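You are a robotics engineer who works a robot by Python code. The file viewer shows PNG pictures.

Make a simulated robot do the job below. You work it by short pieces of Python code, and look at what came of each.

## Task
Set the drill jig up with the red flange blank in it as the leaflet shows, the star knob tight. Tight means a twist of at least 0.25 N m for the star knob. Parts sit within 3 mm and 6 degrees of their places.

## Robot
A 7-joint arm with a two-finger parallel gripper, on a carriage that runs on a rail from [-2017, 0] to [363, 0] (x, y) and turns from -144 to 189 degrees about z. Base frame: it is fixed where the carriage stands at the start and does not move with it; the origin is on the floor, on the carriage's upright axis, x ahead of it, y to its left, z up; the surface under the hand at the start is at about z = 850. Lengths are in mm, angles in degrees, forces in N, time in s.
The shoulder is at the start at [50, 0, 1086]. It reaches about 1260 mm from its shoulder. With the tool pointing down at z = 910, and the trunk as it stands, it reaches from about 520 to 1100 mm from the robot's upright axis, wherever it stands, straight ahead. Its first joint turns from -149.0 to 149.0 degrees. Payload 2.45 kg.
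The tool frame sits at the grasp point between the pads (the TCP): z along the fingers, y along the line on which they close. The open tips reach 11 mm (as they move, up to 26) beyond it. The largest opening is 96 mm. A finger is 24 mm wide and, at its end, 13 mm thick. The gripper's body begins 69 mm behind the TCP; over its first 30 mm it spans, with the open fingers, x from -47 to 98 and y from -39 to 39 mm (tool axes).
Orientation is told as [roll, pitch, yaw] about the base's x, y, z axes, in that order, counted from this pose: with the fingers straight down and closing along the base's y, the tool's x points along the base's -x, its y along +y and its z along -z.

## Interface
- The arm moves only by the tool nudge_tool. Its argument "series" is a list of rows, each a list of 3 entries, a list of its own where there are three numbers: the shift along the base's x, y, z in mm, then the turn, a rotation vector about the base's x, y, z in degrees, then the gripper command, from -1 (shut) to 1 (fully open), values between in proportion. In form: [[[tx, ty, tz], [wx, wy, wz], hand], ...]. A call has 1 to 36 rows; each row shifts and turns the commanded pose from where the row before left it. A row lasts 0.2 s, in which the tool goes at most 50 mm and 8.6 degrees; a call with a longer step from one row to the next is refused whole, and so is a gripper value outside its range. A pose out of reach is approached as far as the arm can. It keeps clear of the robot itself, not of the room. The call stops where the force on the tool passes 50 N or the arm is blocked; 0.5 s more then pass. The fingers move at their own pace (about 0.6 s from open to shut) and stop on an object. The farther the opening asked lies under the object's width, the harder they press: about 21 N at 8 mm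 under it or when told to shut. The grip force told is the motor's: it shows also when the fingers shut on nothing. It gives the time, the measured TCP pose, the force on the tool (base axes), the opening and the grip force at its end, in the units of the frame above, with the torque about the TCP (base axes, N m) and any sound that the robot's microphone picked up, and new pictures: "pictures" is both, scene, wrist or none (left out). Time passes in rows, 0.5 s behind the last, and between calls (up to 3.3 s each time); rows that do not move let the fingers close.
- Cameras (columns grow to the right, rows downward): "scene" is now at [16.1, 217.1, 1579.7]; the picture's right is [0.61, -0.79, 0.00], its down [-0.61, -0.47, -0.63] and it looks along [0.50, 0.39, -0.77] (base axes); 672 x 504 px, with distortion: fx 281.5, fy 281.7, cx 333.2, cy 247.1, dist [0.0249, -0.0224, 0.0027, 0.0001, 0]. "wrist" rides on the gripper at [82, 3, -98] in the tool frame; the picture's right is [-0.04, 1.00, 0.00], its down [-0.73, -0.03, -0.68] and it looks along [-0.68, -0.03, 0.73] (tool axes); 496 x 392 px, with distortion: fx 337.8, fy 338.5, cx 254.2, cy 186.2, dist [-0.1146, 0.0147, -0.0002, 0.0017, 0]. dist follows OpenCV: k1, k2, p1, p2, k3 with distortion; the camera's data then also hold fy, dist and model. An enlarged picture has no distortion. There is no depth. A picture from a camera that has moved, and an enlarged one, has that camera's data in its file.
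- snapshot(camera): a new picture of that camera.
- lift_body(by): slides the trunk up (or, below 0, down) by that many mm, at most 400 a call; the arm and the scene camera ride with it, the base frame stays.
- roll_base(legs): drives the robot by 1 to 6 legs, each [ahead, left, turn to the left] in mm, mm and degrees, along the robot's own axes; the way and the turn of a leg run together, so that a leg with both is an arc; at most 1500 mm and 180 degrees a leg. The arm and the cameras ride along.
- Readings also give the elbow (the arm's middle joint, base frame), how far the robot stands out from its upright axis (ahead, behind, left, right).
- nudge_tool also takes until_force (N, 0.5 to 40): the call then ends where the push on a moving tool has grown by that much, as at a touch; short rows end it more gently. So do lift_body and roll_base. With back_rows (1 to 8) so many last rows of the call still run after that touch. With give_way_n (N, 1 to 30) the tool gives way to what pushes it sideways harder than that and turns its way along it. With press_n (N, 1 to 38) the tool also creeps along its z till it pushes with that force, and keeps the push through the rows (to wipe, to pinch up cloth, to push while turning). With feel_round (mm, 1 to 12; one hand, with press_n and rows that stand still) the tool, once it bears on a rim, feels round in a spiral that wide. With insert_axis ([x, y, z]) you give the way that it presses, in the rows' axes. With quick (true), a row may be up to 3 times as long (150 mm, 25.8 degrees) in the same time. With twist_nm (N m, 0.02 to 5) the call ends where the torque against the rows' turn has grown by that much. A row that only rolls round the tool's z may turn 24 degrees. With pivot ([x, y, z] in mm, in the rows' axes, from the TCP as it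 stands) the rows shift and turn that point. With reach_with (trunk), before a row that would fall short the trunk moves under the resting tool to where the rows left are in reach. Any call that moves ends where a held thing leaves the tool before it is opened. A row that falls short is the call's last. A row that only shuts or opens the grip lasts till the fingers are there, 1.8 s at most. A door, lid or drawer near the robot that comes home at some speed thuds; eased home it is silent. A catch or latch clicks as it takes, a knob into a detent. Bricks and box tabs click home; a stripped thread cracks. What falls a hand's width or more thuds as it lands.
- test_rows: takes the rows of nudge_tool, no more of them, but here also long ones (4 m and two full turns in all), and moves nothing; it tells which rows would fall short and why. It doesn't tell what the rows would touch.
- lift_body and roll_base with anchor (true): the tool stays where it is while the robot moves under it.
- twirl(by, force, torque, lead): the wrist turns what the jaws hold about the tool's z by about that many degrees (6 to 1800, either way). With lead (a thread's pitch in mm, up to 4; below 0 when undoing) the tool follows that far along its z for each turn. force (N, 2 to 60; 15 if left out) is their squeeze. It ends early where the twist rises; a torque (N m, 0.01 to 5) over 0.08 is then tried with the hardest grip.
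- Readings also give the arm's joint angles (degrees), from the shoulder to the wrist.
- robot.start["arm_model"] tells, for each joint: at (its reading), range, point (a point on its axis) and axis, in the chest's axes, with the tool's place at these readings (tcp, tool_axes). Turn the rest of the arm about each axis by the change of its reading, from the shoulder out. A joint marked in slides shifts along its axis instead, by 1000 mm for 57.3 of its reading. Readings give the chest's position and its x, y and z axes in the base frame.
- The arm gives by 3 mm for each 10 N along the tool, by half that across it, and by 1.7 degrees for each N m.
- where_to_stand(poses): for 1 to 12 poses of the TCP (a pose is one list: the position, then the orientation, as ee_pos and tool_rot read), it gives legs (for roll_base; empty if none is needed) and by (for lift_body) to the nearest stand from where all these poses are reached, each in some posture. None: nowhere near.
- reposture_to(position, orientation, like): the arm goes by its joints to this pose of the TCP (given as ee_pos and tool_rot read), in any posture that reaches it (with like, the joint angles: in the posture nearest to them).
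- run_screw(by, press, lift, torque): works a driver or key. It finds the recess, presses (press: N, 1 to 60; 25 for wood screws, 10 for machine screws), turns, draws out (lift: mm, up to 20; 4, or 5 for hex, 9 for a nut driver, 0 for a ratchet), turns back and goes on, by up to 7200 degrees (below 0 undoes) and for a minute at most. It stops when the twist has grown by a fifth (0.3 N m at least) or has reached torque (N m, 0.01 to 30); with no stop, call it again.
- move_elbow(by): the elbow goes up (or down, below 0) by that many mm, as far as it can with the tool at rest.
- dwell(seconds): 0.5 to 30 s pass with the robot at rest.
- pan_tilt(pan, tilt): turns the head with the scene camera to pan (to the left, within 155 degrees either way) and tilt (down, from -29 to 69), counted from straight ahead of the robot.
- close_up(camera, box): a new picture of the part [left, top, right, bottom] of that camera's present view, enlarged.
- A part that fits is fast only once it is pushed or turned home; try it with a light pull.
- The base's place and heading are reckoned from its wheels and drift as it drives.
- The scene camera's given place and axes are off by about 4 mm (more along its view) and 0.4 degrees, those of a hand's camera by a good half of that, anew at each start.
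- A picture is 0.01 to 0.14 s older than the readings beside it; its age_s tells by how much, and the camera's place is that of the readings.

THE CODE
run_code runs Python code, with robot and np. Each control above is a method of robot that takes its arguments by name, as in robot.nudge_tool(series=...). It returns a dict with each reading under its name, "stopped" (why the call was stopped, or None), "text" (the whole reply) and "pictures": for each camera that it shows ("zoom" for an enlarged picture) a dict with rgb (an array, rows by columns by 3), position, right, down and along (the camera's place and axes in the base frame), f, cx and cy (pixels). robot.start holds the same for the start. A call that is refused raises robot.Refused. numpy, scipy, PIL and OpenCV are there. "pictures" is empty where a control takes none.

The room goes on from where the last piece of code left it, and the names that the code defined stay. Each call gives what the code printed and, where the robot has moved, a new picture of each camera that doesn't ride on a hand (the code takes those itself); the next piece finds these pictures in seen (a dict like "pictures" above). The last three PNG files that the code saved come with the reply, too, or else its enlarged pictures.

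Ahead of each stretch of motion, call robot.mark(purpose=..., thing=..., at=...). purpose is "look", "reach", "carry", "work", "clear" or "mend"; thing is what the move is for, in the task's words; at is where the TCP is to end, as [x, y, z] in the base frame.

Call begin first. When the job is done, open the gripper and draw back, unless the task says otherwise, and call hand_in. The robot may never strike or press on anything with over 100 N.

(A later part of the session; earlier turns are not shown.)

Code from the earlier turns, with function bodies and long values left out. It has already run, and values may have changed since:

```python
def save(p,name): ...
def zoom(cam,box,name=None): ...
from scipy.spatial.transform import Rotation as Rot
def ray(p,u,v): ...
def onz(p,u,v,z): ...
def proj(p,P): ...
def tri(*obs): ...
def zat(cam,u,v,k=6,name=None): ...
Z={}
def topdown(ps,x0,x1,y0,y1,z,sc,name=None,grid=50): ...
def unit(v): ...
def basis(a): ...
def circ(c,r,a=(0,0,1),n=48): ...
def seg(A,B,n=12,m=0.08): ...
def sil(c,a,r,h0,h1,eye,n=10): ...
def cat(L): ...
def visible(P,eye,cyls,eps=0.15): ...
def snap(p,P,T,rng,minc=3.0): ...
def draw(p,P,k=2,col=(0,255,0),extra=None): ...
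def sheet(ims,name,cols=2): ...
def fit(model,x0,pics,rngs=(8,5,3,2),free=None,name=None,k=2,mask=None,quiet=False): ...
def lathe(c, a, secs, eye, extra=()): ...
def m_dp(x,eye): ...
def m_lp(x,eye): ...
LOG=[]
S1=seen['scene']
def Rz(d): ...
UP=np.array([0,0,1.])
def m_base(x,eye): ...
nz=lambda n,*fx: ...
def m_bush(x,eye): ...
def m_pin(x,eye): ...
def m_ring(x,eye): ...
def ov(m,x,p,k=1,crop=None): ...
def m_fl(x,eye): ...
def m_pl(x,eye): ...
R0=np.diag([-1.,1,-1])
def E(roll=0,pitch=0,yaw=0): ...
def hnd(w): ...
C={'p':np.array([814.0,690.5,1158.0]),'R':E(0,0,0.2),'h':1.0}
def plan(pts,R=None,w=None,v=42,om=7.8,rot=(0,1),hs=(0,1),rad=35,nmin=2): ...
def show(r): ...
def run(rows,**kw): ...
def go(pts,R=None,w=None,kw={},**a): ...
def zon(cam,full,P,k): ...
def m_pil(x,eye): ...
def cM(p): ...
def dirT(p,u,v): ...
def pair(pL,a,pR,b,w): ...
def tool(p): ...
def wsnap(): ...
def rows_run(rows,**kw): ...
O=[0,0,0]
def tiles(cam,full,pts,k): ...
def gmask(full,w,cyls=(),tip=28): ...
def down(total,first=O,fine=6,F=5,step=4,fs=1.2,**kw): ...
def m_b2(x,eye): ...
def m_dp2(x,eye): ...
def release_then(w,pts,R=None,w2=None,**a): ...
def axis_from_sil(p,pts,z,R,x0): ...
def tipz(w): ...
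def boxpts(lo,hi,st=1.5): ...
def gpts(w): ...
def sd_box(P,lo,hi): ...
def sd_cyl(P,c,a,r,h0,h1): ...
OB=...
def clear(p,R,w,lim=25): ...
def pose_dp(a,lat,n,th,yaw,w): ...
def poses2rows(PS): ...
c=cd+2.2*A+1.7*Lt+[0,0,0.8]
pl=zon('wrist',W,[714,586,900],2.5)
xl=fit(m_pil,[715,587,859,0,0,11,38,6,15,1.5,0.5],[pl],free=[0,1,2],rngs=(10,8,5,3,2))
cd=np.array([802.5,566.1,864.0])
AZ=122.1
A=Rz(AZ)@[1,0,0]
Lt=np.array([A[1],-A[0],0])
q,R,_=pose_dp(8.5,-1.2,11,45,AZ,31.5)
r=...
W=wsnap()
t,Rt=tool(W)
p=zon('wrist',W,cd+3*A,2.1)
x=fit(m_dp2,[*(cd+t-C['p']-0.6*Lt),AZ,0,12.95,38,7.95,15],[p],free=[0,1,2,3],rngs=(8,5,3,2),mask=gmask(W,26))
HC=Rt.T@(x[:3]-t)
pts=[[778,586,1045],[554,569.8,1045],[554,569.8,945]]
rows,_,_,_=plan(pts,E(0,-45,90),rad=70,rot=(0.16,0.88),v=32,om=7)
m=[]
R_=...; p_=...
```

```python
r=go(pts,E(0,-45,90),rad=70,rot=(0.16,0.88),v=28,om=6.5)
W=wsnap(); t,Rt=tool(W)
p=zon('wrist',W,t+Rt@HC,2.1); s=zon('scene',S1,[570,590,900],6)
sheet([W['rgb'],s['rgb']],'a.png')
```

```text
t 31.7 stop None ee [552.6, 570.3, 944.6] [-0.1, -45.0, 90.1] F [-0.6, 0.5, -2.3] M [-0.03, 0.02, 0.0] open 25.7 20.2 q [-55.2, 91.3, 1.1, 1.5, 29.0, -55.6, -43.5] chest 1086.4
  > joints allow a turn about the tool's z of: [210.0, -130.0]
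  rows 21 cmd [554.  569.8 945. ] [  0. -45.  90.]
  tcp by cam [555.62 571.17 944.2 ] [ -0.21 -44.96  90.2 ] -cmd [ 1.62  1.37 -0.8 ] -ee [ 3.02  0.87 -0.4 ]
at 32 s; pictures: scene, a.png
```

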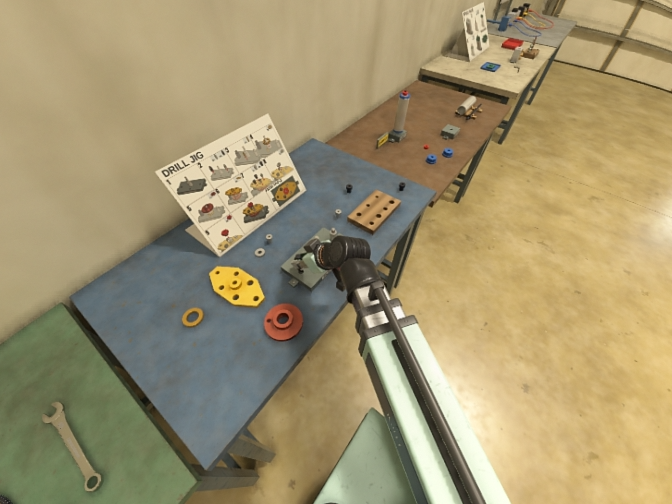

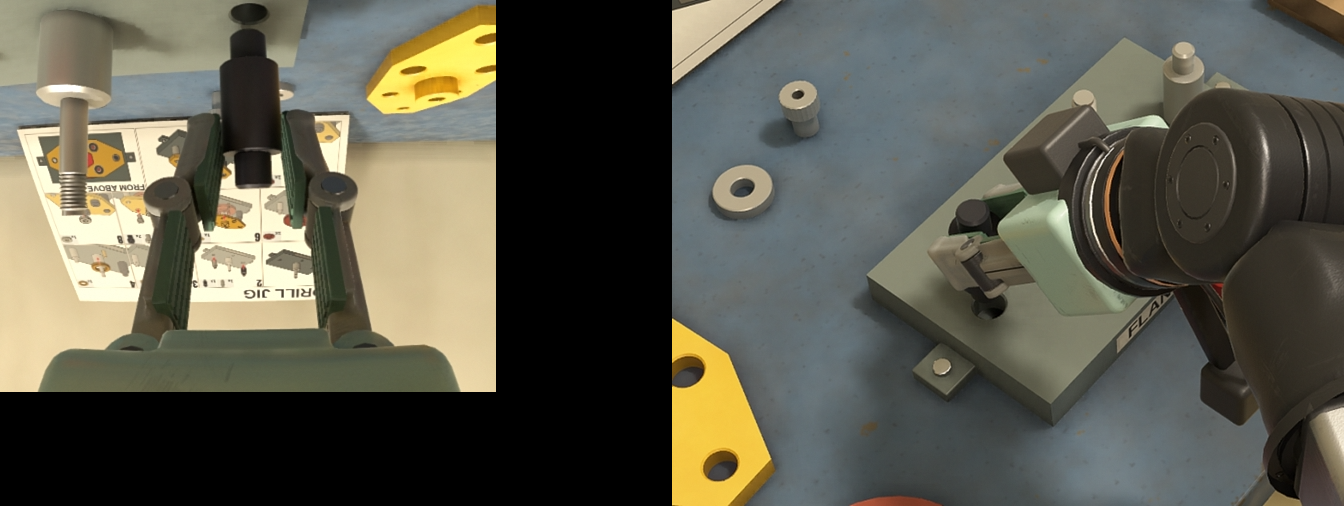

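```python
c=t+Rt@HC-34*UP
xh=fit(m_pil,[*c,0,0,12.95,38,7.95,15,1.5,0.5],[p],free=[0,1,2,3,4],rngs=(8,5,3,2),mask=gmask(W,26))
mk=gmask(W,26,m_pil(xh,W['position'])[2])
TT=[zat('wrist',260,40,4),zat('wrist',80,60,3),zat('wrist',75,170,3)]
xb=fit(m_b2,[635.3,587,872.5,0.1,0,0,210,124,40,16,35.4,6,87,0.2,1],TT,rngs=(18,12,8,5,3,2),free=[0,1,2,3],mask=mk)
xb_=fit(m_b2,xb,TT,rngs=(5,3,2),free=[0,1,2,3,4,5,10,12],mask=mk)
for x in (xb,xb_): print('hole',x[:3]+E(x[4],x[5],0).as_matrix()@Rz(x[3])@[-80,0,0],'foot',xh[:3])
sheet([ov(m_pil,xh,p)]+[ov(m_b2,xb_,q) for q in TT],'a.png')
```

```text
fit [556.53 587.62 882.64  -0.91   0.32  12.95  38.     7.95  15.     1.5    0.5 ] n 279 med 0.32
fit [635.5  586.02 873.66  -0.02   0.     0.   210.   124.    40.    16.    35.4    6.    87.     0.2    1.  ] n 302 med 0.34
fit [635.51 586.05 873.79   0.05   0.16  -0.06 210.   124.    40.    16.    35.25   6.    87.     0.2    1.  ] n 305 med 0.16
hole [555.5  586.04 873.66] foot [556.53 587.62 882.64]
hole [555.51 585.97 873.71] foot [556.53 587.62 882.64]
at 32 s; pictures: a.png
```

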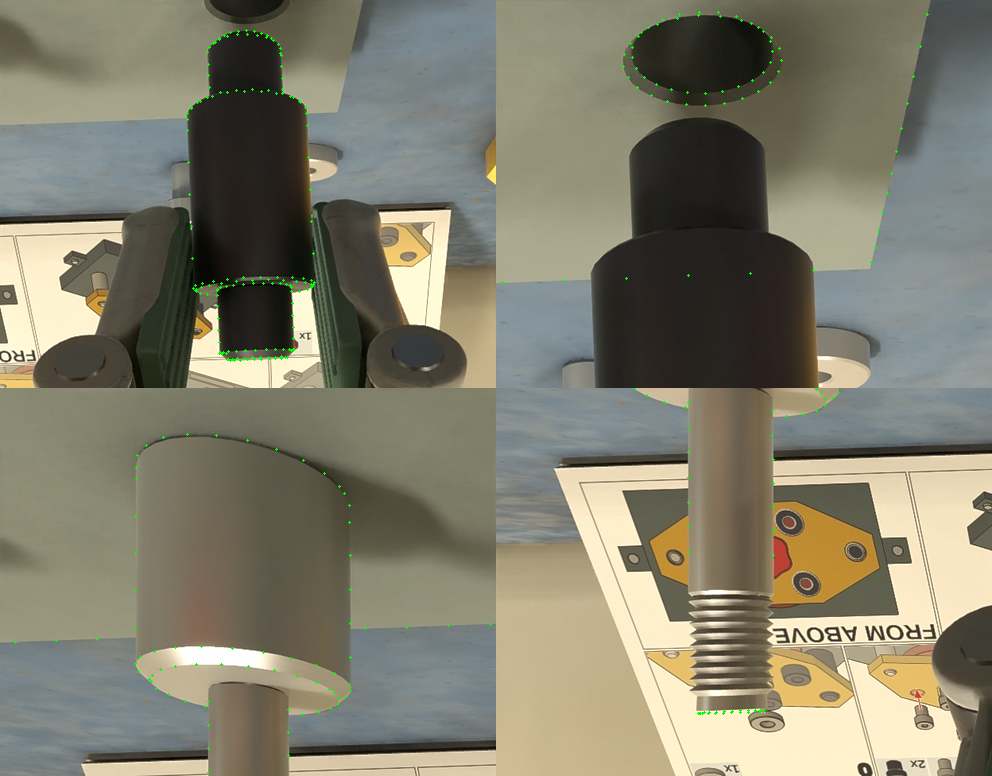

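```python
Z['thread']=zat('wrist',73,192,6)
def down(total,first=O,fine=6,F=5,step=4,fs=1.2,turn=O,slow=None,**kw):
    h=C['h']; rows=[]; left=total
    if any(first) or any(turn): rows.append([list(map(float,first)),list(map(float,turn)),h]); left+=first[2]
    while left>1e-6:
        d=min(step,left-fine) if left>fine+0.5 else min(fs,left)
        if slow and slow[0]-2<=total-left<slow[1]: d=min(d,1.8)
        rows.append([[0,0,-round(float(d),3)],O,h]); left-=d
    z0=C['p'][2]; r=rows_run(rows,until_force=F,**kw); print('  z per row',(z0+np.cumsum([q[0][2] for q in rows])).round(1)); return r
r=down(28,[-0.1,-1.7,-2],fine=7,turn=[0.4,0.85,0],slow=(8,12))
W=wsnap(); t,Rt=tool(W)
p=zon('wrist',W,t+Rt@HC,2.1); c=t+Rt@HC-34*UP
xh=fit(m_pil,[*c,0,0,12.95,38,7.95,15,1.5,0.5],[p],free=[0,1,2,3,4],rngs=(8,5,3,2),mask=lambda q,P:gmask(W,26)(q,P)&(P[:,2]>c[2]+15))
sheet([W['rgb'],p['rgb']],'a.png')
```

```text
t 35.1 stop stopped in row 14: the force on the tool changed by as much as was asked; the commanded pose now lies on the row's line, as far along as the tool got ee [554.1, 569.4, 919.4] [1.0, -45.3, 89.3] F [0.9, -0.2, 0.8] M [-0.03, 0.02, 0.03] open 25.7 20.3 q [-54.9, 88.5, 1.1, 1.5, 31.0, -53.4, -45.5] chest 1086.4
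  > joints allow a turn about the tool's z of: [210.0, -120.0]
  > stopped in row 14: the force on the tool changed by as much as was asked; the commanded pose now lies on the row's line, as far along as the tool got
  z per row [943.  939.  937.2 935.4 933.6 931.8 927.8 924.  922.8 921.6 920.4 919.2 918.  917. ]
  tcp by cam [555.34 569.74 920.69] [  0.94 -45.34  89.31] -cmd [1.44 1.64 3.69] -ee [1.24 0.34 1.29]
fit [555.39 585.87 859.21  -0.09   0.62  12.95  38.     7.95  15.     1.5    0.5 ] n 205 med 0.37
at 35 s; pictures: scene, a.png
```

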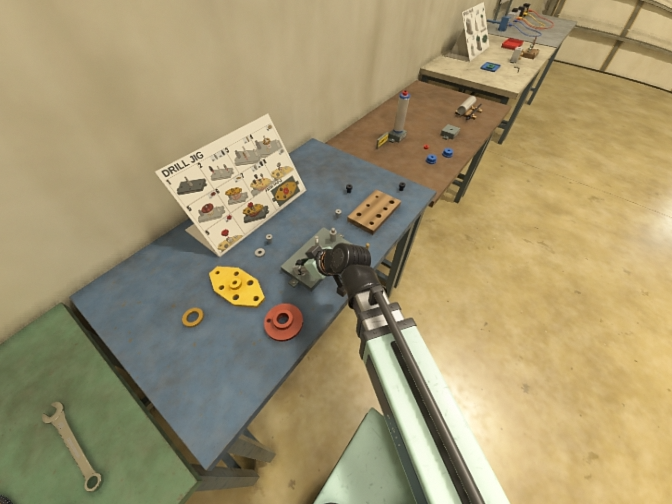

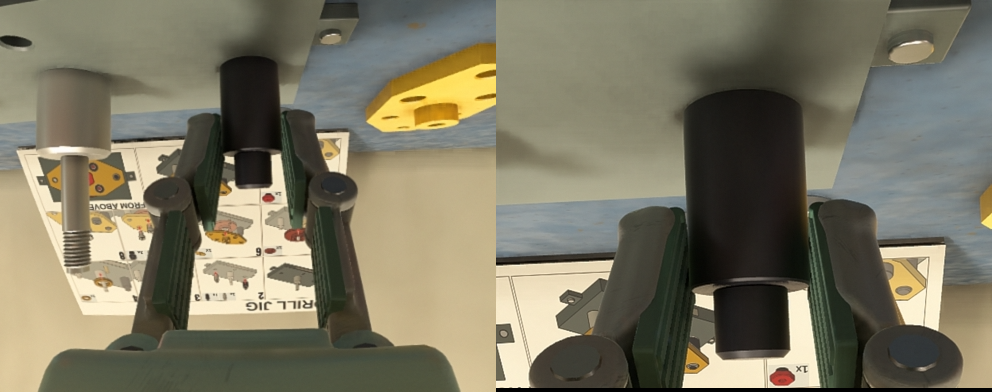

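```python
C['p'][2]=920.5
def leave(thing,w,pts,R=None,w2=None,nxt=None,at=None,**a):
    robot.mark(purpose='clear',thing=thing,at=[float(v) for v in C['p']])
    rows_run([[O,O,hnd(w)]])
    robot.mark(purpose='reach',thing=nxt,at=at)
    return go(pts,R,w2,**a)
r=leave('dark pillar',40,[[554,535,990],[754,478,985],[754,478,932]],E(0,0,90),30,'brass pin',[754,478,901],rot=(0.2,0.85),hs=(0.5,0.8),v=35,rad=40)
W=wsnap(); t,Rt=tool(W)
p=zon('wrist',W,[754,478,874],3.5)
sheet([W['rgb'],p['rgb']],'a.png')
```

```text
t 36.5 stop None ee [553.3, 569.5, 921.4] [1.0, -45.3, 89.3] F [-0.2, -0.3, 0.5] M [0.02, 0.01, 0.0] open 39.9 0.0 q [-54.9, 88.4, 1.1, 1.5, 31.0, -53.4, -45.5] chest 1086.5
  > mean force: [-0.26, 0.18, 0.05]
  > joints allow a turn about the tool's z of: [210.0, -120.0]
t 39.5 stop None ee [754.7, 477.6, 929.8] [-0.2, 0.1, 89.9] F [0.1, 0.0, 0.9] M [0.03, 0.01, -0.03] open 30.0 0.0 q [-44.2, 95.0, 6.3, 6.6, -0.2, -94.9, -45.5] chest 1086.5
  > joints allow a turn about the tool's z of: [210.0, -120.0]
  rows 12 cmd [754. 478. 932.] [ 0.  0. 90.]
  tcp by cam [755.97 478.87 929.  ] [-0.26  0.01 89.92] -cmd [ 1.97  0.87 -3.  ] -ee [ 1.27  1.27 -0.8 ]
at 39 s; pictures: scene, a.png
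```

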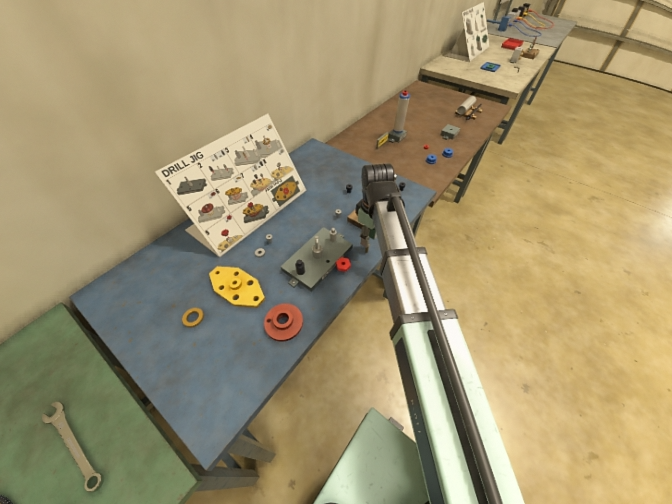

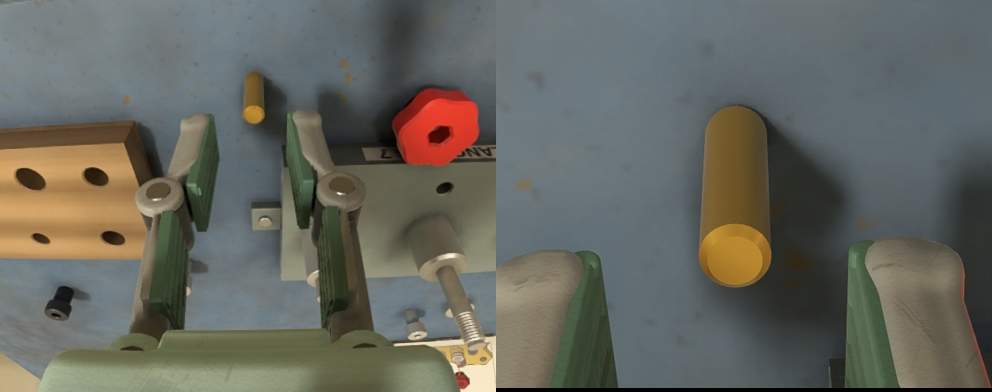

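```python
B0=np.array([633.9,585.85,873.2]); BP=[210,124,40,16,35.3,6,87,0.2,1]
mk=gmask(W,30)
TT=[zat('wrist',440,225,3.3),zat('wrist',455,300,3.5)]
off=t-C['p']; off[2]=-0.5
xb=fit(m_b2,[*(B0+off),0.05,-0.2,0,*BP],TT,rngs=(14,8,5,3,2),free=[0,1,2],mask=lambda q,P:mk(q,P)&(P[:,1]>535))
print('frame offset',xb[:3]-B0,'true tcp',t-(xb[:3]-B0))
def m_pin(x,eye):
    cx,cy,cz,ax,ay,r,H,ch=x
    return lathe([cx,cy,cz],[np.tan(np.radians(ax)),np.tan(np.radians(ay)),1],[(r,0,H,ch,ch)],eye)
c=onz(p,239,261,891.5)
xp=fit(m_pin,[c[0],c[1],851.5,0,0,5,40,1.3],[p],free=[0,1,2,7],rngs=(6,4,3,2))
xp_=fit(m_pin,[c[0],c[1],851.5,0,0,5,40,1.3],[p],free=[0,1,5,6,7],rngs=(6,4,3,2))
Z['w3_knob']=zat('wrist',437,130,3.8); W3=W; XB_W3=xb
sheet([ov(m_pin,xp,p),Z['w3_knob']['rgb']]+[ov(m_b2,xb,q) for q in TT],'a.png')
```

```text
fit [611.47 616.32 840.49   0.05  -0.2    0.   210.   124.    40.    16.    35.3    6.    87.     0.2    1.  ] n 74 med 0.15
frame offset [-22.43  30.47 -32.71] true tcp [778.4  448.4  961.71]
fit [755.37 478.72 850.53   0.     0.     5.    40.     1.21] n 139 med 0.15
fit [755.35 478.35 851.5    0.     0.     5.    39.66   1.22] n 140 med 0.07
at 39 s; pictures: a.png
```

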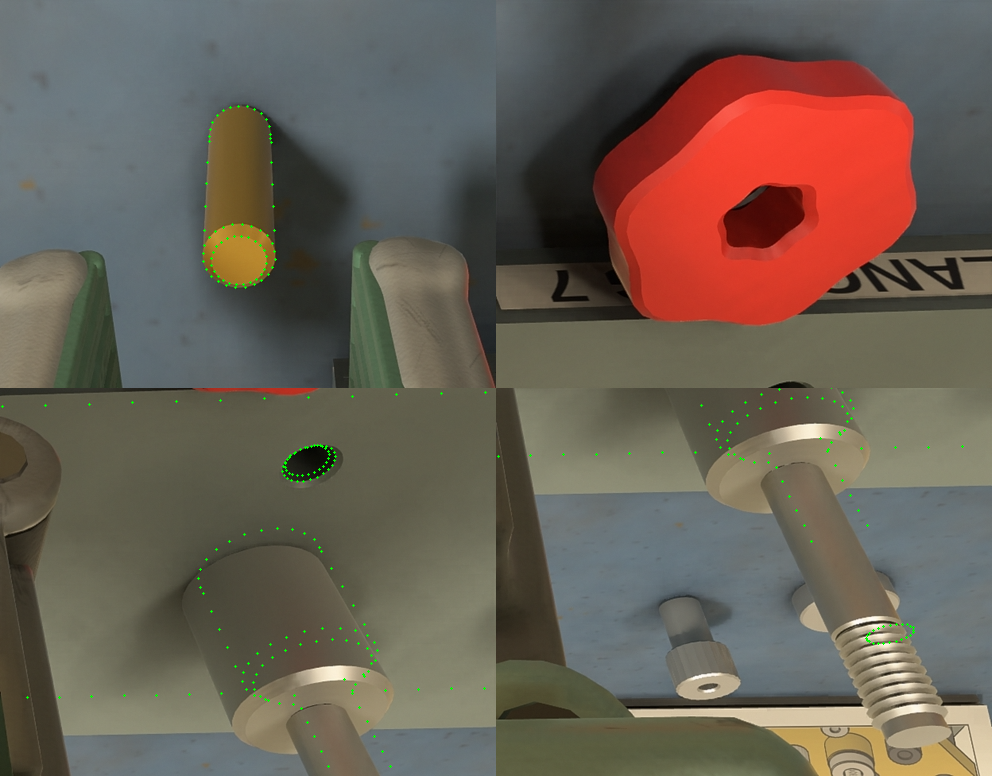

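```python
def fit2(model,x0,pics,free,big=(14,8,5),**k):
    name=k.pop('name',None); q=k.pop('quiet',False)
    x=fit(model,x0,pics,free=[i for i in free if i in (0,1)],rngs=big,quiet=True,**k)
    return fit(model,x,pics,free=free,rngs=(4,3,2),name=name,quiet=q,**k)
xb=fit2(m_b2,[634.5,586,872.5,0.05,-0.1,0,*BP],TT,[0,1,2],mask=lambda q,P:mk(q,P)&(P[:,1]>535)); XB_W3=xb
print('frame offset',xb[:3]-B0,'true tcp',t-(xb[:3]-B0),'pin-tcp',xp_[:3]-t)
```

```text
fit [634.31 586.96 872.05   0.05  -0.1    0.   210.   124.    40.    16.    35.3    6.    87.     0.2    1.  ] n 89 med 0.18
frame offset [ 0.41  1.11 -1.15] true tcp [755.56 477.76 930.15] pin-tcp [ -0.62  -0.52 -77.5 ]
at 39 s; pictures: none, as the robot has not moved
```

```python
C['p']=t-(xb[:3]-B0)
def grab(q,w_pre,w_obj,R=None,v=14,via=[]):
    rows,p_,R_,h=plan(via+[q],R,w_pre,v=v)
    rows+=[[O,O,hnd(w_obj+4)],[O,O,hnd(max(w_obj-3,0))],[O,O,-1]]
    r=run(rows); C.update(p=p_,R=R_,h=-1); return r
r=grab([754.95,477.4,901.2],21,10)
W=wsnap(); t,Rt=tool(W)
p=zon('wrist',W,t-[0,0,27],3.5)
xh=fit(m_pin,[*(t-[0,0,48.7]),0,0,5,39.8,1.2],[p],free=[0,1,2],rngs=(8,5,3,2),mask=gmask(W,12))
xh_=fit(m_pin,xh,[p],free=[0,1,2,3,4],rngs=(3,2),mask=gmask(W,12))
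print('foot in tool',Rt.T@(xh[:3]-t),Rt.T@(xh_[:3]-t))
sheet([W['rgb'],ov(m_pin,xh,p)],'a.png')
```

```text
t 41.3 stop None ee [754.4, 477.3, 901.4] [-0.2, 0.1, 89.9] F [0.6, 0.6, -0.8] M [0.01, -0.02, 0.0] open 10.2 20.9 q [-44.2, 92.7, 6.2, 6.5, -0.2, -92.6, -45.5] chest 1086.5
  > mean force: [-0.01, -0.11, -0.09]
  > joints allow a turn about the tool's z of: [210.0, -120.0]
  tcp by cam [755.59 478.97 902.99] [-0.25  0.02 90.03] -cmd [0.64 1.57 1.79] -ee [1.19 1.67 1.59]
fit [755.71 479.15 853.09   0.     0.     5.    39.8    1.2 ] n 107 med 0.19
fit [755.94 479.16 853.03  -0.33   0.05   5.    39.8    1.2 ] n 110 med 0.1
foot in tool [-0.2   0.09 49.91] [-0.21 -0.13 49.96]
at 41 s; pictures: scene, a.png
```

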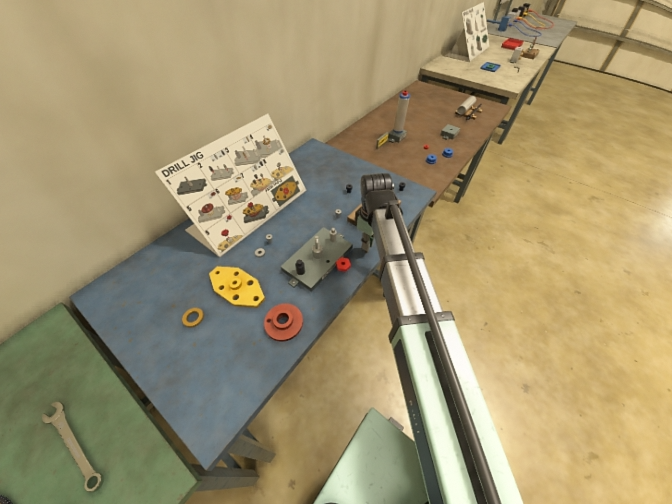

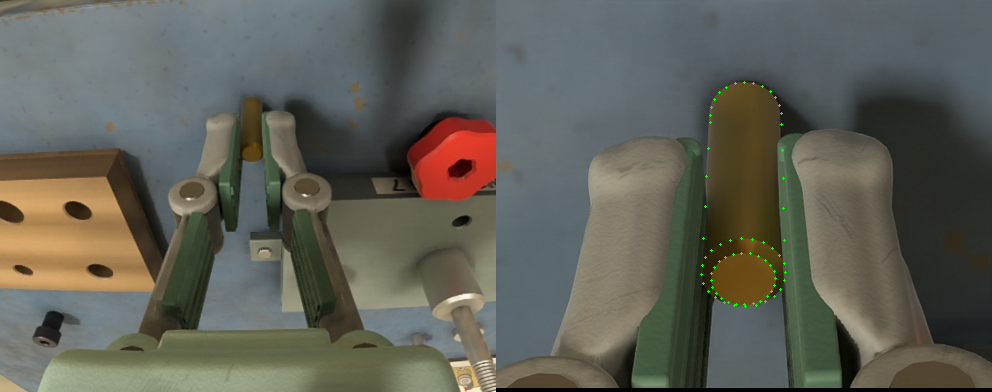

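```python
HELD=Rt.T@(xh_[:3]-t)
robot.mark(purpose='carry',thing='brass pin',at=[634,546,907])
r=go([[754.95,477.4,968],[633.9,545.7,968],[633.9,545.7,930]],rad=35,v=35)
W=wsnap(); t,Rt=tool(W)
p=zon('wrist',W,t-[0,0,32],3.5)
xh=fit2(m_pin,[*(t+Rt@HELD),0,0,5,39.8,1.2],[p],[0,1,2,3,4],big=(6,),mask=gmask(W,12))
mk=gmask(W,10.2,m_pin(xh,W['position'])[2])
TT=[p,zat('wrist',250,170,3),zat('wrist',100,100,2.5),zat('wrist',400,100,2.5)]
sheet([W['rgb'],ov(m_pin,xh,p)],'a.png')
```

```text
t 43.6 stop None ee [631.4, 546.6, 930.8] [-0.2, 0.1, 89.9] F [-0.1, -1.1, -0.4] M [-0.03, 0.01, 0.01] open 10.2 20.9 q [-56.1, 95.4, 5.6, 5.9, -0.2, -95.3, -33.6] chest 1086.5
  > joints allow a turn about the tool's z of: [200.0, -130.0]
  rows 9 cmd [633.9 545.7 930. ] [ 0.  0. 90.]
  tcp by cam [632.01 547.42 931.66] [-0.22  0.04 89.98] -cmd [-1.89  1.72  1.66] -ee [0.61 0.82 0.86]
fit [632.29 547.59 881.62  -0.24   0.13   5.    39.8    1.2 ] n 108 med 0.1
at 44 s; pictures: scene, a.png
```

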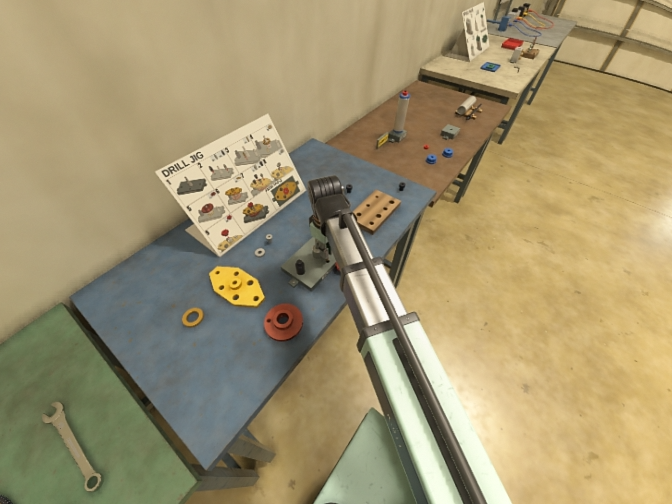

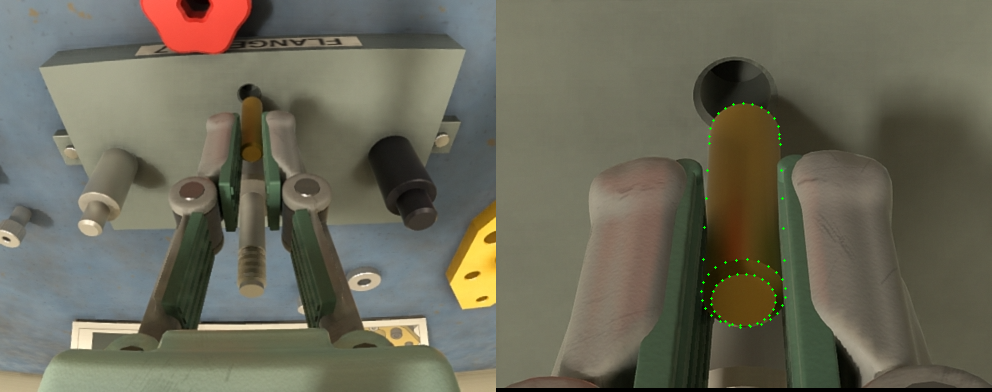

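```python
PIL=[(B0+[80,0,0],UP,12,0,39),(B0+[80,0,0],UP,7,0,54),(B0+[-80,0,0],UP,14,0,39),(B0+[-80,0,0],UP,9,0,54)]
mk=gmask(W,10.2,m_pin(xh,W['position'])[2]+PIL)
xb=fit2(m_b2,[634,586.5,874,0.05,0,0,*BP],TT,[0,1,2,3],mask=mk)
xb_=fit(m_b2,xb,TT,rngs=(3,2),free=[0,1,2,3,4,5,7],mask=mk)
for x in (xb,xb_): print('hole',x[:3]+E(x[4],x[5],0).as_matrix()@Rz(x[3])@[0,-40,0],'foot',xh[:3])
a=fit2(m_pil,[*(xb[:3]+[80,0,-15]),0,0,11,38,6,15,1.5,0.5],[zon('wrist',W,B0+[80,0,25],3)],[0,1,2],mask=lambda q,P:P[:,2]>xb[2])
b=fit2(m_pil,[*(xb[:3]+[-80,0,-15]),0,0,13,38,8,15,1.5,0.5],[zon('wrist',W,B0+[-80,0,25],3)],[0,1,2],mask=lambda q,P:P[:,2]>xb[2])
print(a[:3]-b[:3])
sheet([ov(m_b2,xb_,q) for q in (TT[0],TT[2],TT[3])],'a.png',3)
```

```text
fit [633.61 586.33 873.47   0.11   0.     0.   210.   124.    40.    16.    35.3    6.    87.     0.2    1.  ] n 148 med 0.11
fit [633.6  586.33 873.5    0.11   0.05  -0.02 210.   123.97  40.    16.    35.3    6.    87.     0.2    1.  ] n 151 med 0.08
hole [633.69 546.33 873.47] foot [632.29 547.59 881.62]
hole [633.68 546.33 873.47] foot [632.29 547.59 881.62]
fit [713.78 586.54 858.68   0.     0.    11.    38.     6.    15.     1.5    0.5 ] n 258 med 0.16
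fit [553.21 586.33 858.41   0.     0.    13.    38.     8.    15.     1.5    0.5 ] n 245 med 0.33
[160.57   0.21   0.27]
at 44 s; pictures: a.png
```

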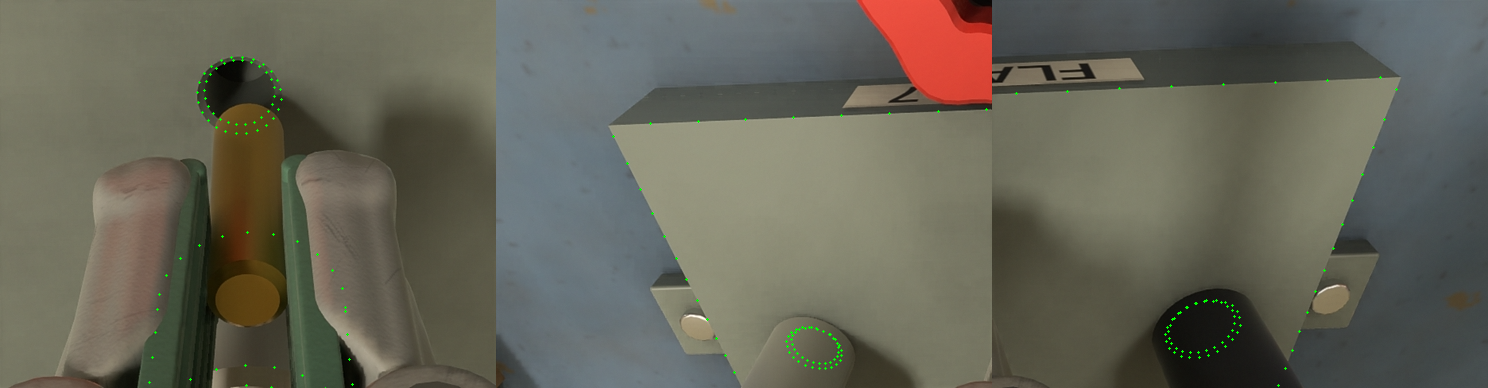

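```python
C['p']=t-(xb[:3]-B0); print(C['p'])
r=down(28.5,[1.4,-1.1,-2],fine=8,slow=(7,11))
W=wsnap(); t,Rt=tool(W)
def basefit(W,w,cyls=[],extra=None,free=[0,1,2,3]):
    t,_=tool(W); m0=gmask(W,w,list(cyls)+PIL)
    TT=[zat('wrist',100,90,2.4),zat('wrist',250,90,2.4),zat('wrist',396,90,2.4),zat('wrist',100,240,2.4),zat('wrist',396,240,2.4)]
    mk=m0 if extra is None else (lambda q,P:m0(q,P)&extra(q,P))
    xb=fit2(m_b2,[*(B0+0.5*(t-np.array(LOG[-1]['ee_pos']))),0.1,0,0,*BP],TT,free,mask=mk)
    print('  frame offset',xb[:3]-B0,'true tcp',t-(xb[:3]-B0)); return xb,TT
xb,TT=basefit(W,10.2,[(t,UP,6,-50,-10)])
p=zon('wrist',W,t-[0,0,25],3.5)
xh=fit2(m_pin,[*(t+Rt@HELD),0,0,5,39.8,1.2],[p],[0,1,2],big=(6,),mask=lambda q,P:gmask(W,12)(q,P)&(P[:,2]>xb[2]))
print('depth',xb[2]-xh[2])
sheet([W['rgb'],ov(m_pin,xh,p)],'a.png')
```

```text
[632.3  546.94 931.38]
t 46.9 stop stopped in row 14: the force on the tool changed by as much as was asked; the commanded pose now lies on the row's line, as far along as the tool got ee [633.9, 545.3, 907.9] [-0.2, 0.1, 89.9] F [-1.3, -0.3, 0.3] M [0.01, 0.02, 0.04] open 10.2 20.7 q [-55.9, 93.3, 5.5, 5.8, -0.2, -93.3, -33.8] chest 1086.4
  > joints allow a turn about the tool's z of: [200.0, -130.0]
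  > stopped in row 14: the force on the tool changed by as much as was asked; the commanded pose now lies on the row's line, as far along as the tool got
  z per row [929.4 925.4 923.6 921.8 920.  916.  912.  910.9 909.7 908.5 907.3 906.1 904.9 903.7 902.9]
  tcp by cam [634.47 546.32 907.95] [-0.25 -0.02 89.89] -cmd [0.78 0.48 5.06] -ee [0.57 1.02 0.05]
fit [634.36 587.14 873.54   0.04   0.     0.   210.   124.    40.    16.    35.3    6.    87.     0.2    1.  ] n 105 med 0.07
  frame offset [0.46 1.29 0.34] true tcp [634.01 545.04 907.6 ]
fit [634.6  545.63 858.9    0.     0.     5.    39.8    1.2 ] n 82 med 0.17
depth 14.643613472103539
at 47 s; pictures: scene, a.png
```

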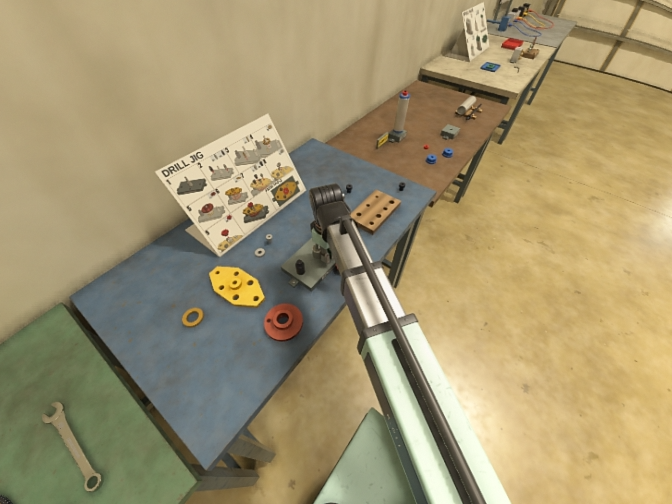

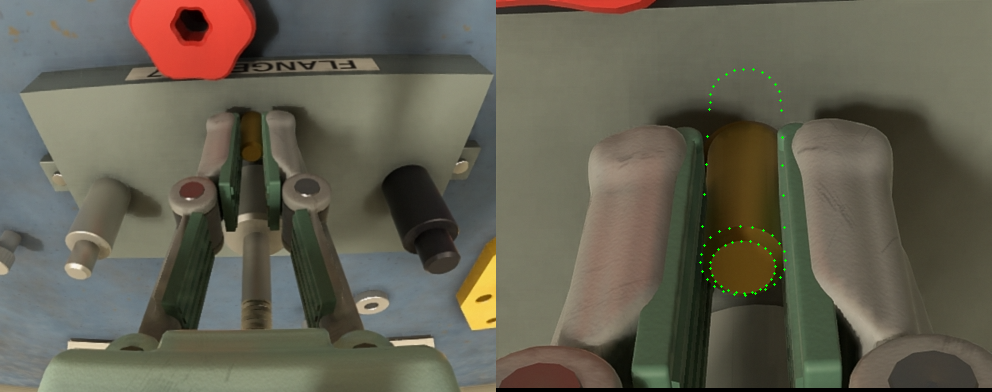

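```python
Z['w4_knob']=zat('wrist',193,45,3.2); W4=W; XB_W4=xb
C['p'][2]=906.8
r=leave('brass pin',24,[[633.7,545.8,1005],[268.5,726,990],[268.5,726,898]],E(0,0,90),70,'spacer ring',[268,726,877],hs=(0.45,0.8),v=42,rad=45)
W=wsnap(); t,Rt=tool(W)
p=zon('wrist',W,[268.5,726,857],3)
sheet([W['rgb'],p['rgb']],'a.png')
```

```text
t 47.7 stop None ee [633.9, 545.3, 907.9] [-0.2, 0.1, 89.9] F [-0.5, -0.2, -0.1] M [-0.01, 0.01, -0.02] open 23.6 0.1 q [-55.9, 93.3, 5.5, 5.8, -0.2, -93.3, -33.8] chest 1086.5
  > mean force: [-0.21, 0.22, 0.23]
  > joints allow a turn about the tool's z of: [200.0, -130.0]
t 51.6 stop None ee [268.3, 726.5, 897.8] [-0.2, 0.1, 90.3] F [-0.2, -0.1, -0.1] M [-0.02, -0.01, 0.02] open 69.5 0.1 q [-89.7, 92.3, 7.5, 7.8, -0.2, -92.3, -0.4] chest 1086.5
  > joints allow a turn about the tool's z of: [170.0, -170.0]
  rows 17 cmd [268.5 726.  898. ] [ 0.  0. 90.]
  tcp by cam [270.58 726.53 899.04] [-0.25  0.06 90.31] -cmd [2.08 0.53 1.04] -ee [2.28 0.03 1.24]
at 52 s; pictures: scene, a.png
```

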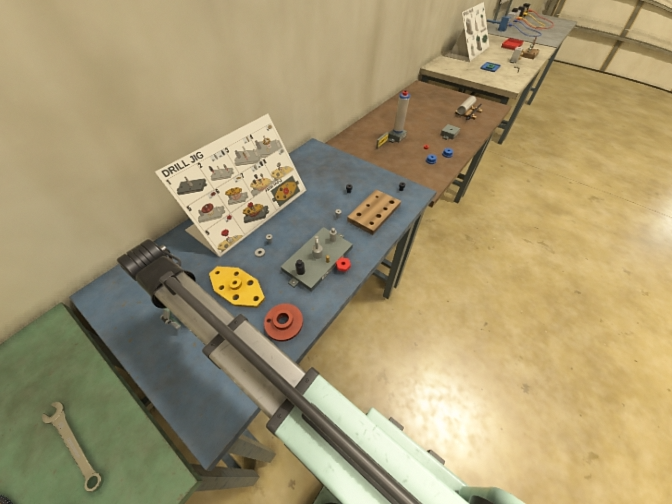

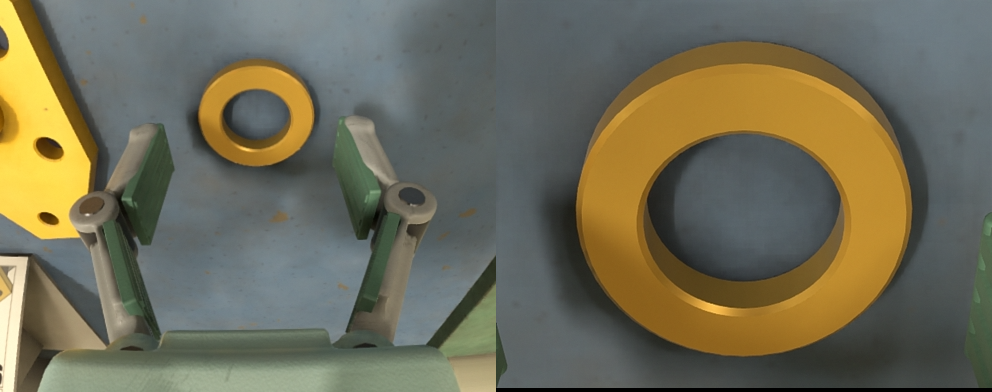

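```python
def axv(ax,ay): return unit([np.tan(np.radians(ax)),np.tan(np.radians(ay)),1])
def m_ring(x,eye):
    cx,cy,cz,ax,ay,R,H,ri,ch=x; c=np.array([cx,cy,cz]); a=axv(ax,ay)
    L=[circ(c+a*ch,R,a,64),circ(c+a*(H-ch),R,a,64),circ(c+a*H,R-ch,a),circ(c+a*H,ri+ch,a),circ(c+a*(H-ch),ri,a,64),circ(c+a*ch,ri,a,64)]
    return (*cat(L),[(c,a,R,ch,H-ch,ri),(c,a,R-ch,0,H,ri+ch)])
c=(onz(p,80,215,861.5)+onz(p,416,205,861.5))/2; print(c)
x=fit2(m_ring,[c[0],c[1]+3,852.3,0,0,27,10,16.3,1],[p],[0,1,5,6,7,8],big=(20,14,8,5))
x_=fit2(m_ring,[x[0],x[1],852.3,0,0,27,10,16.3,1],[p],[0,1,2,6,7,8],big=(5,))
print(x[:3]-t,x_[:3]-t)
sheet([ov(m_ring,x,p)],'a.png')
```

```text
[268.8  725.41 861.5 ]
fit [268.87 728.59 852.3    0.     0.    26.88  10.    16.15   1.02] n 278 med 0.08
fit [268.88 728.98 851.63   0.     0.    27.    10.04  16.22   1.03] n 278 med 0.08
[ -1.71   2.06 -46.74] [ -1.7    2.45 -47.4 ]
at 52 s; pictures: a.png
```

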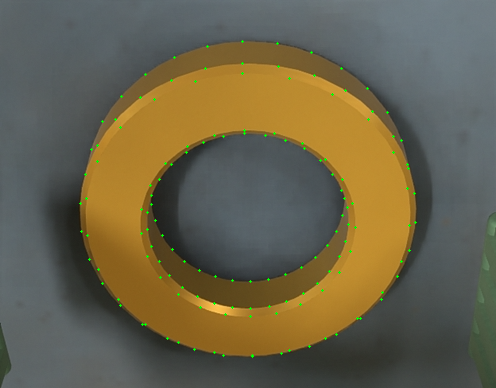

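```python
r=grab(C['p']+[-1.7,2.3,-22.2],62,54,v=10)
W=wsnap(); t,Rt=tool(W)
p=zon('wrist',W,t-[0,0,20],2.4)
xh=fit2(m_ring,[*(t-[0,0,25.2]),0,0,27,10,16.2,1],[p],[0,1,2,3,4],big=(8,5),mask=gmask(W,54))
HELD=Rt.T@(xh[:3]-t); print('in tool',HELD)
sheet([W['rgb'],ov(m_ring,xh,p)],'a.png')
```

```text
t 54.1 stop None ee [267.5, 728.3, 877.3] [-0.2, 0.1, 90.3] F [-1.2, -0.3, 0.2] M [-0.02, -0.01, -0.03] open 52.5 20.9 q [-89.8, 90.5, 7.5, 7.8, -0.2, -90.6, -0.3] chest 1086.4
  > mean force: [-0.07, -0.08, 0.21]
  > joints allow a turn about the tool's z of: [170.0, -170.0]
  tcp by cam [268.8  728.33 876.53] [-0.25 -0.   90.3 ] -cmd [2.   0.03 0.73] -ee [ 1.3   0.03 -0.77]
fit [268.99 728.92 851.75  -0.05  -0.04  27.    10.    16.2    1.  ] n 262 med 0.13
in tool [-0.58 -0.08 24.78]
at 54 s; pictures: scene, a.png
```

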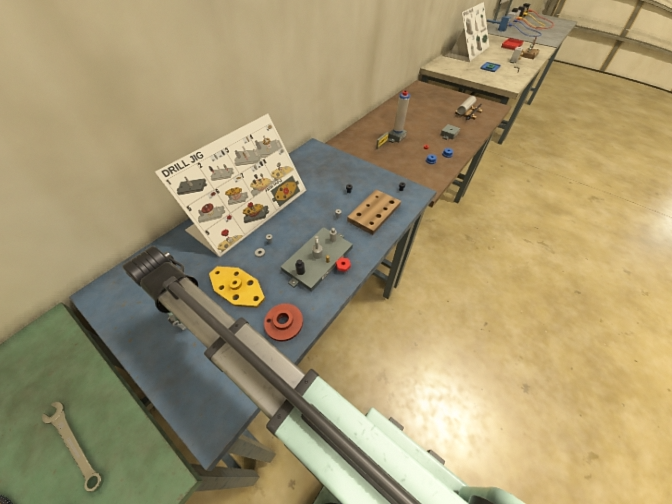

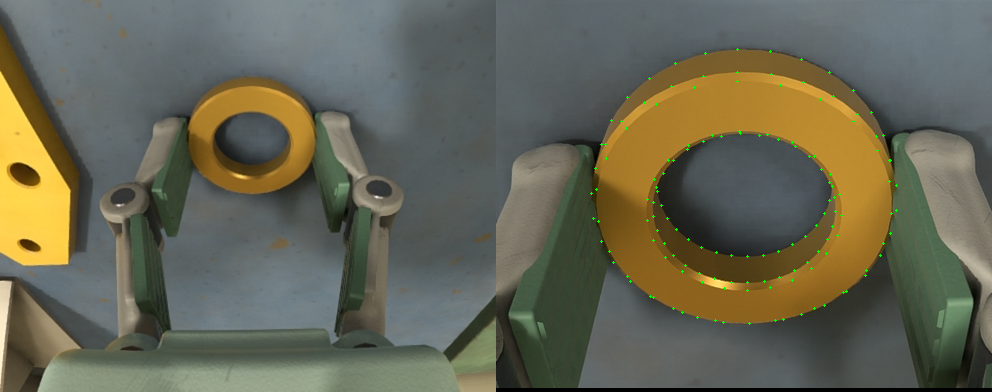

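```python
def chain(*legs,kw={}):
    rows=[]
    for pts,a in legs:
        rw,p_,R_,h=plan(pts,**a); rows+=rw; C.update(p=p_,R=R_,h=h)
    r=run(rows,**kw); print('  rows',len(rows),'cmd',C['p']); return r
robot.mark(purpose='carry',thing='spacer ring',at=[634,585,898])
x0,y0,_=C['p']
r=chain(([[x0,y0,945],[540,620,1025],[633.2,585.2,1025],[633.2,585.2,998]],dict(rad=40,v=42)),([[633.2,585.2,941]],dict(v=18)))
W=wsnap(); t,Rt=tool(W)
p=zon('wrist',W,t-[0,0,25],2.4)
xh=fit2(m_ring,[*(t+Rt@HELD),0,0,27,10,16.2,1],[p],[0,1,2,3,4],big=(5,),mask=gmask(W,54,[(B0,UP,7,0,88)]))
PIL.append((B0+[0,-40,0],UP,6,0,25))
xb,TT=basefit(W,53,[(xh[:3],UP,28,0,10,15)])
print('offset',xb[:3]-xh[:3])
sheet([W['rgb'],ov(m_ring,xh,p),ov(m_b2,xb,TT[1])],'a.png',3)
```

```text
t 58.9 stop None ee [632.4, 585.0, 940.5] [-0.2, 0.1, 90.3] F [0.3, 0.1, -1.8] M [-0.01, 0.02, 0.01] open 52.5 21.1 q [-57.8, 95.9, 6.6, 6.8, -0.2, -95.8, -32.3] chest 1086.5
  > joints allow a turn about the tool's z of: [200.0, -140.0]
  rows 21 cmd [633.2 585.2 941. ]
  tcp by cam [633.81 585.84 941.24] [-0.24 -0.01 90.28] -cmd [0.61 0.64 0.24] -ee [1.41 0.84 0.74]
fit [633.99 586.51 916.39  -0.06  -0.15  27.    10.    16.2    1.  ] n 215 med 0.23
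fit [634.67 587.14 874.09   0.07   0.     0.   210.   124.    40.    16.    35.3    6.    87.     0.2    1.  ] n 117 med 0.23
  frame offset [0.77 1.29 0.89] true tcp [633.05 584.55 940.35]
offset [  0.67   0.64 -42.3 ]
at 59 s; pictures: scene, a.png
```

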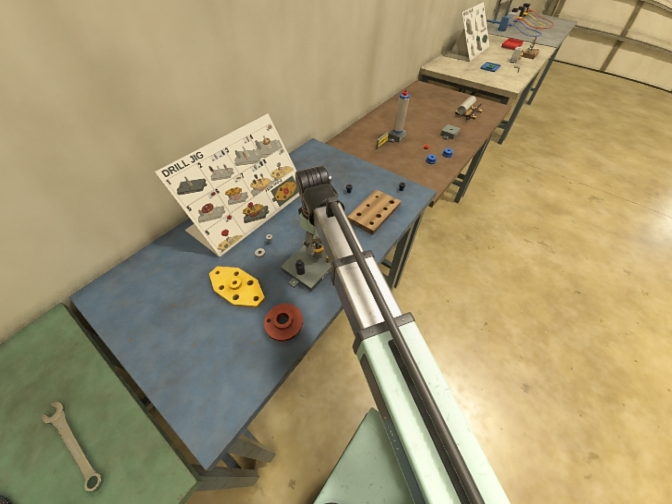

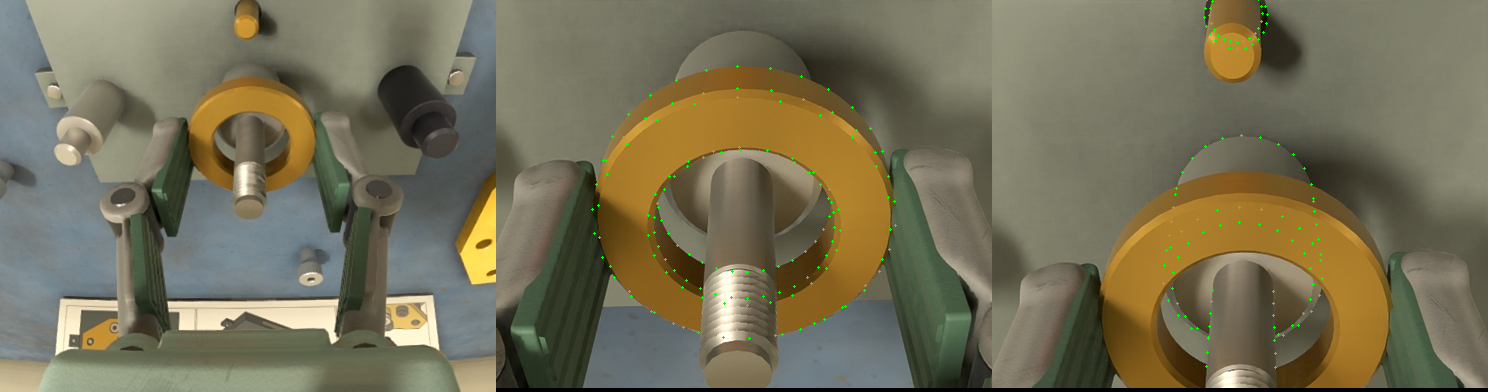

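```python
C['p']=t-(xb[:3]-B0)
r=down(46,[0.65,0.65,-2],fine=7,slow=(6,11),F=5)
W=wsnap(); t,Rt=tool(W)
p=zon('wrist',W,t-[0,0,20],2.4)
xh=fit2(m_ring,[*(t+Rt@HELD),0,0,27,10,16.2,1],[p],[0,1,2,3,4],big=(5,),mask=gmask(W,54,[(B0,UP,7,0,88),(B0,UP,17,0,36)]))
xb,TT=basefit(W,53,[(xh[:3],UP,28,0,10,15)])
print('offset',xb[:3]-xh[:3])
sheet([W['rgb'],ov(m_ring,xh,p)],'a.png',3)
```

```text
t 63.3 stop stopped in row 18: the force on the tool changed by as much as was asked; the commanded pose now lies on the row's line, as far along as the tool got ee [634.3, 585.1, 898.8] [-0.2, 0.0, 90.3] F [-0.3, 0.0, -0.1] M [0.04, 0.01, 0.0] open 52.5 20.4 q [-57.7, 92.4, 6.5, 6.7, -0.1, -92.3, -32.3] chest 1086.4
  > joints allow a turn about the tool's z of: [200.0, -140.0]
  > stopped in row 18: the force on the tool changed by as much as was asked; the commanded pose now lies on the row's line, as far along as the tool got
  z per row [938.3 934.3 932.5 930.7 928.9 924.9 920.9 916.9 912.9 908.9 904.9 901.3 900.1 898.9 897.7 896.5 895.3 894.3]
  tcp by cam [634.27 586.38 897.08] [-0.31  0.03 90.39] -cmd [0.58 1.18 2.74] -ee [-0.03  1.28 -1.72]
fit [634.51 586.99 872.24  -0.22   0.1   27.    10.    16.2    1.  ] n 84 med 0.1
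fit [634.14 586.66 872.38   0.44   0.     0.   210.   124.    40.    16.    35.3    6.    87.     0.2    1.  ] n 81 med 0.19
  frame offset [ 0.24  0.81 -0.82] true tcp [634.03 585.57 897.9 ]
offset [-0.37 -0.33  0.14]
at 63 s; pictures: scene, a.png
```

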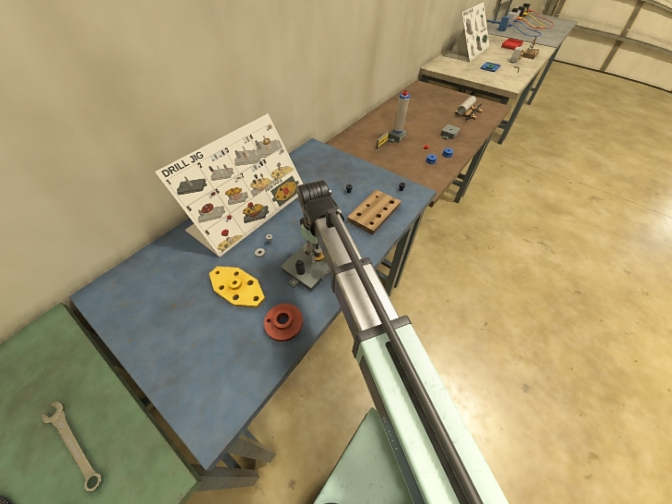

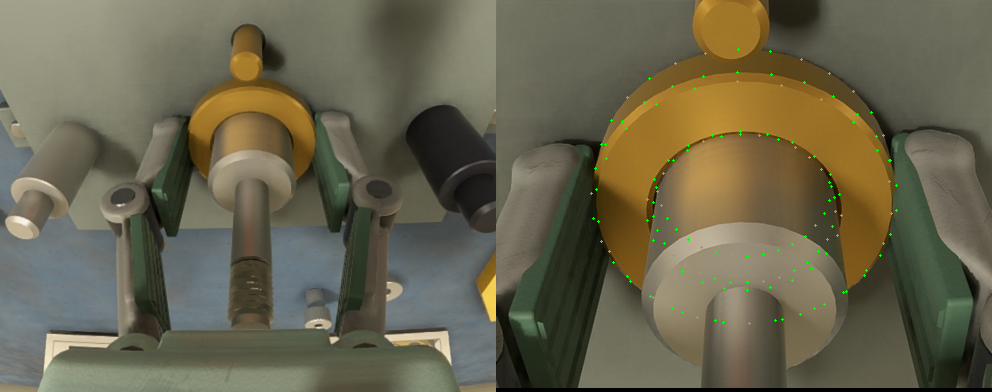

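```python
C['p']=np.array([633.9,585.4,897.6])
robot.mark(purpose='clear',thing='spacer ring',at=[634,585,1005])
rows_run([[O,O,hnd(66)]])
robot.mark(purpose='reach',thing='red flange blank',at=[410,521,890])
r=go([[633.9,585.4,1020],[409.7,521.5,1000],[409.7,521.5,912]],E(0,0,-8),68,rad=30,rot=(0.27,0.97),v=40,om=8.2)
W=wsnap(); t,Rt=tool(W)
p=zon('wrist',W,[409.7,521.5,864],1.6)
sheet([W['rgb'],p['rgb']],'a.png')
```

```text
t 64.1 stop None ee [634.3, 585.1, 898.8] [-0.2, 0.0, 90.3] F [-0.5, 0.2, -0.3] M [0.0, 0.01, -0.04] open 65.9 0.0 q [-57.7, 92.4, 6.5, 6.7, -0.1, -92.3, -32.3] chest 1086.5
  > mean force: [0.0, 0.46, -0.14]
  > joints allow a turn about the tool's z of: [200.0, -140.0]
t 68.4 stop None ee [410.8, 521.6, 909.7] [-0.2, 0.0, -8.0] F [-0.2, -0.7, 0.2] M [0.0, 0.0, 0.02] open 68.8 0.1 q [-74.3, 94.4, 2.3, 2.5, 0.0, -94.6, 82.6] chest 1086.5
  > joints allow a turn about the tool's z of: [90.0, -250.0]
  rows 18 cmd [409.7 521.5 912. ] [ 0.  0. -8.]
  tcp by cam [410.09 521.83 910.89] [-0.32  0.09 -7.99] -cmd [ 0.39  0.33 -1.11] -ee [-0.71  0.23  1.19]
at 68 s; pictures: scene, a.png
```

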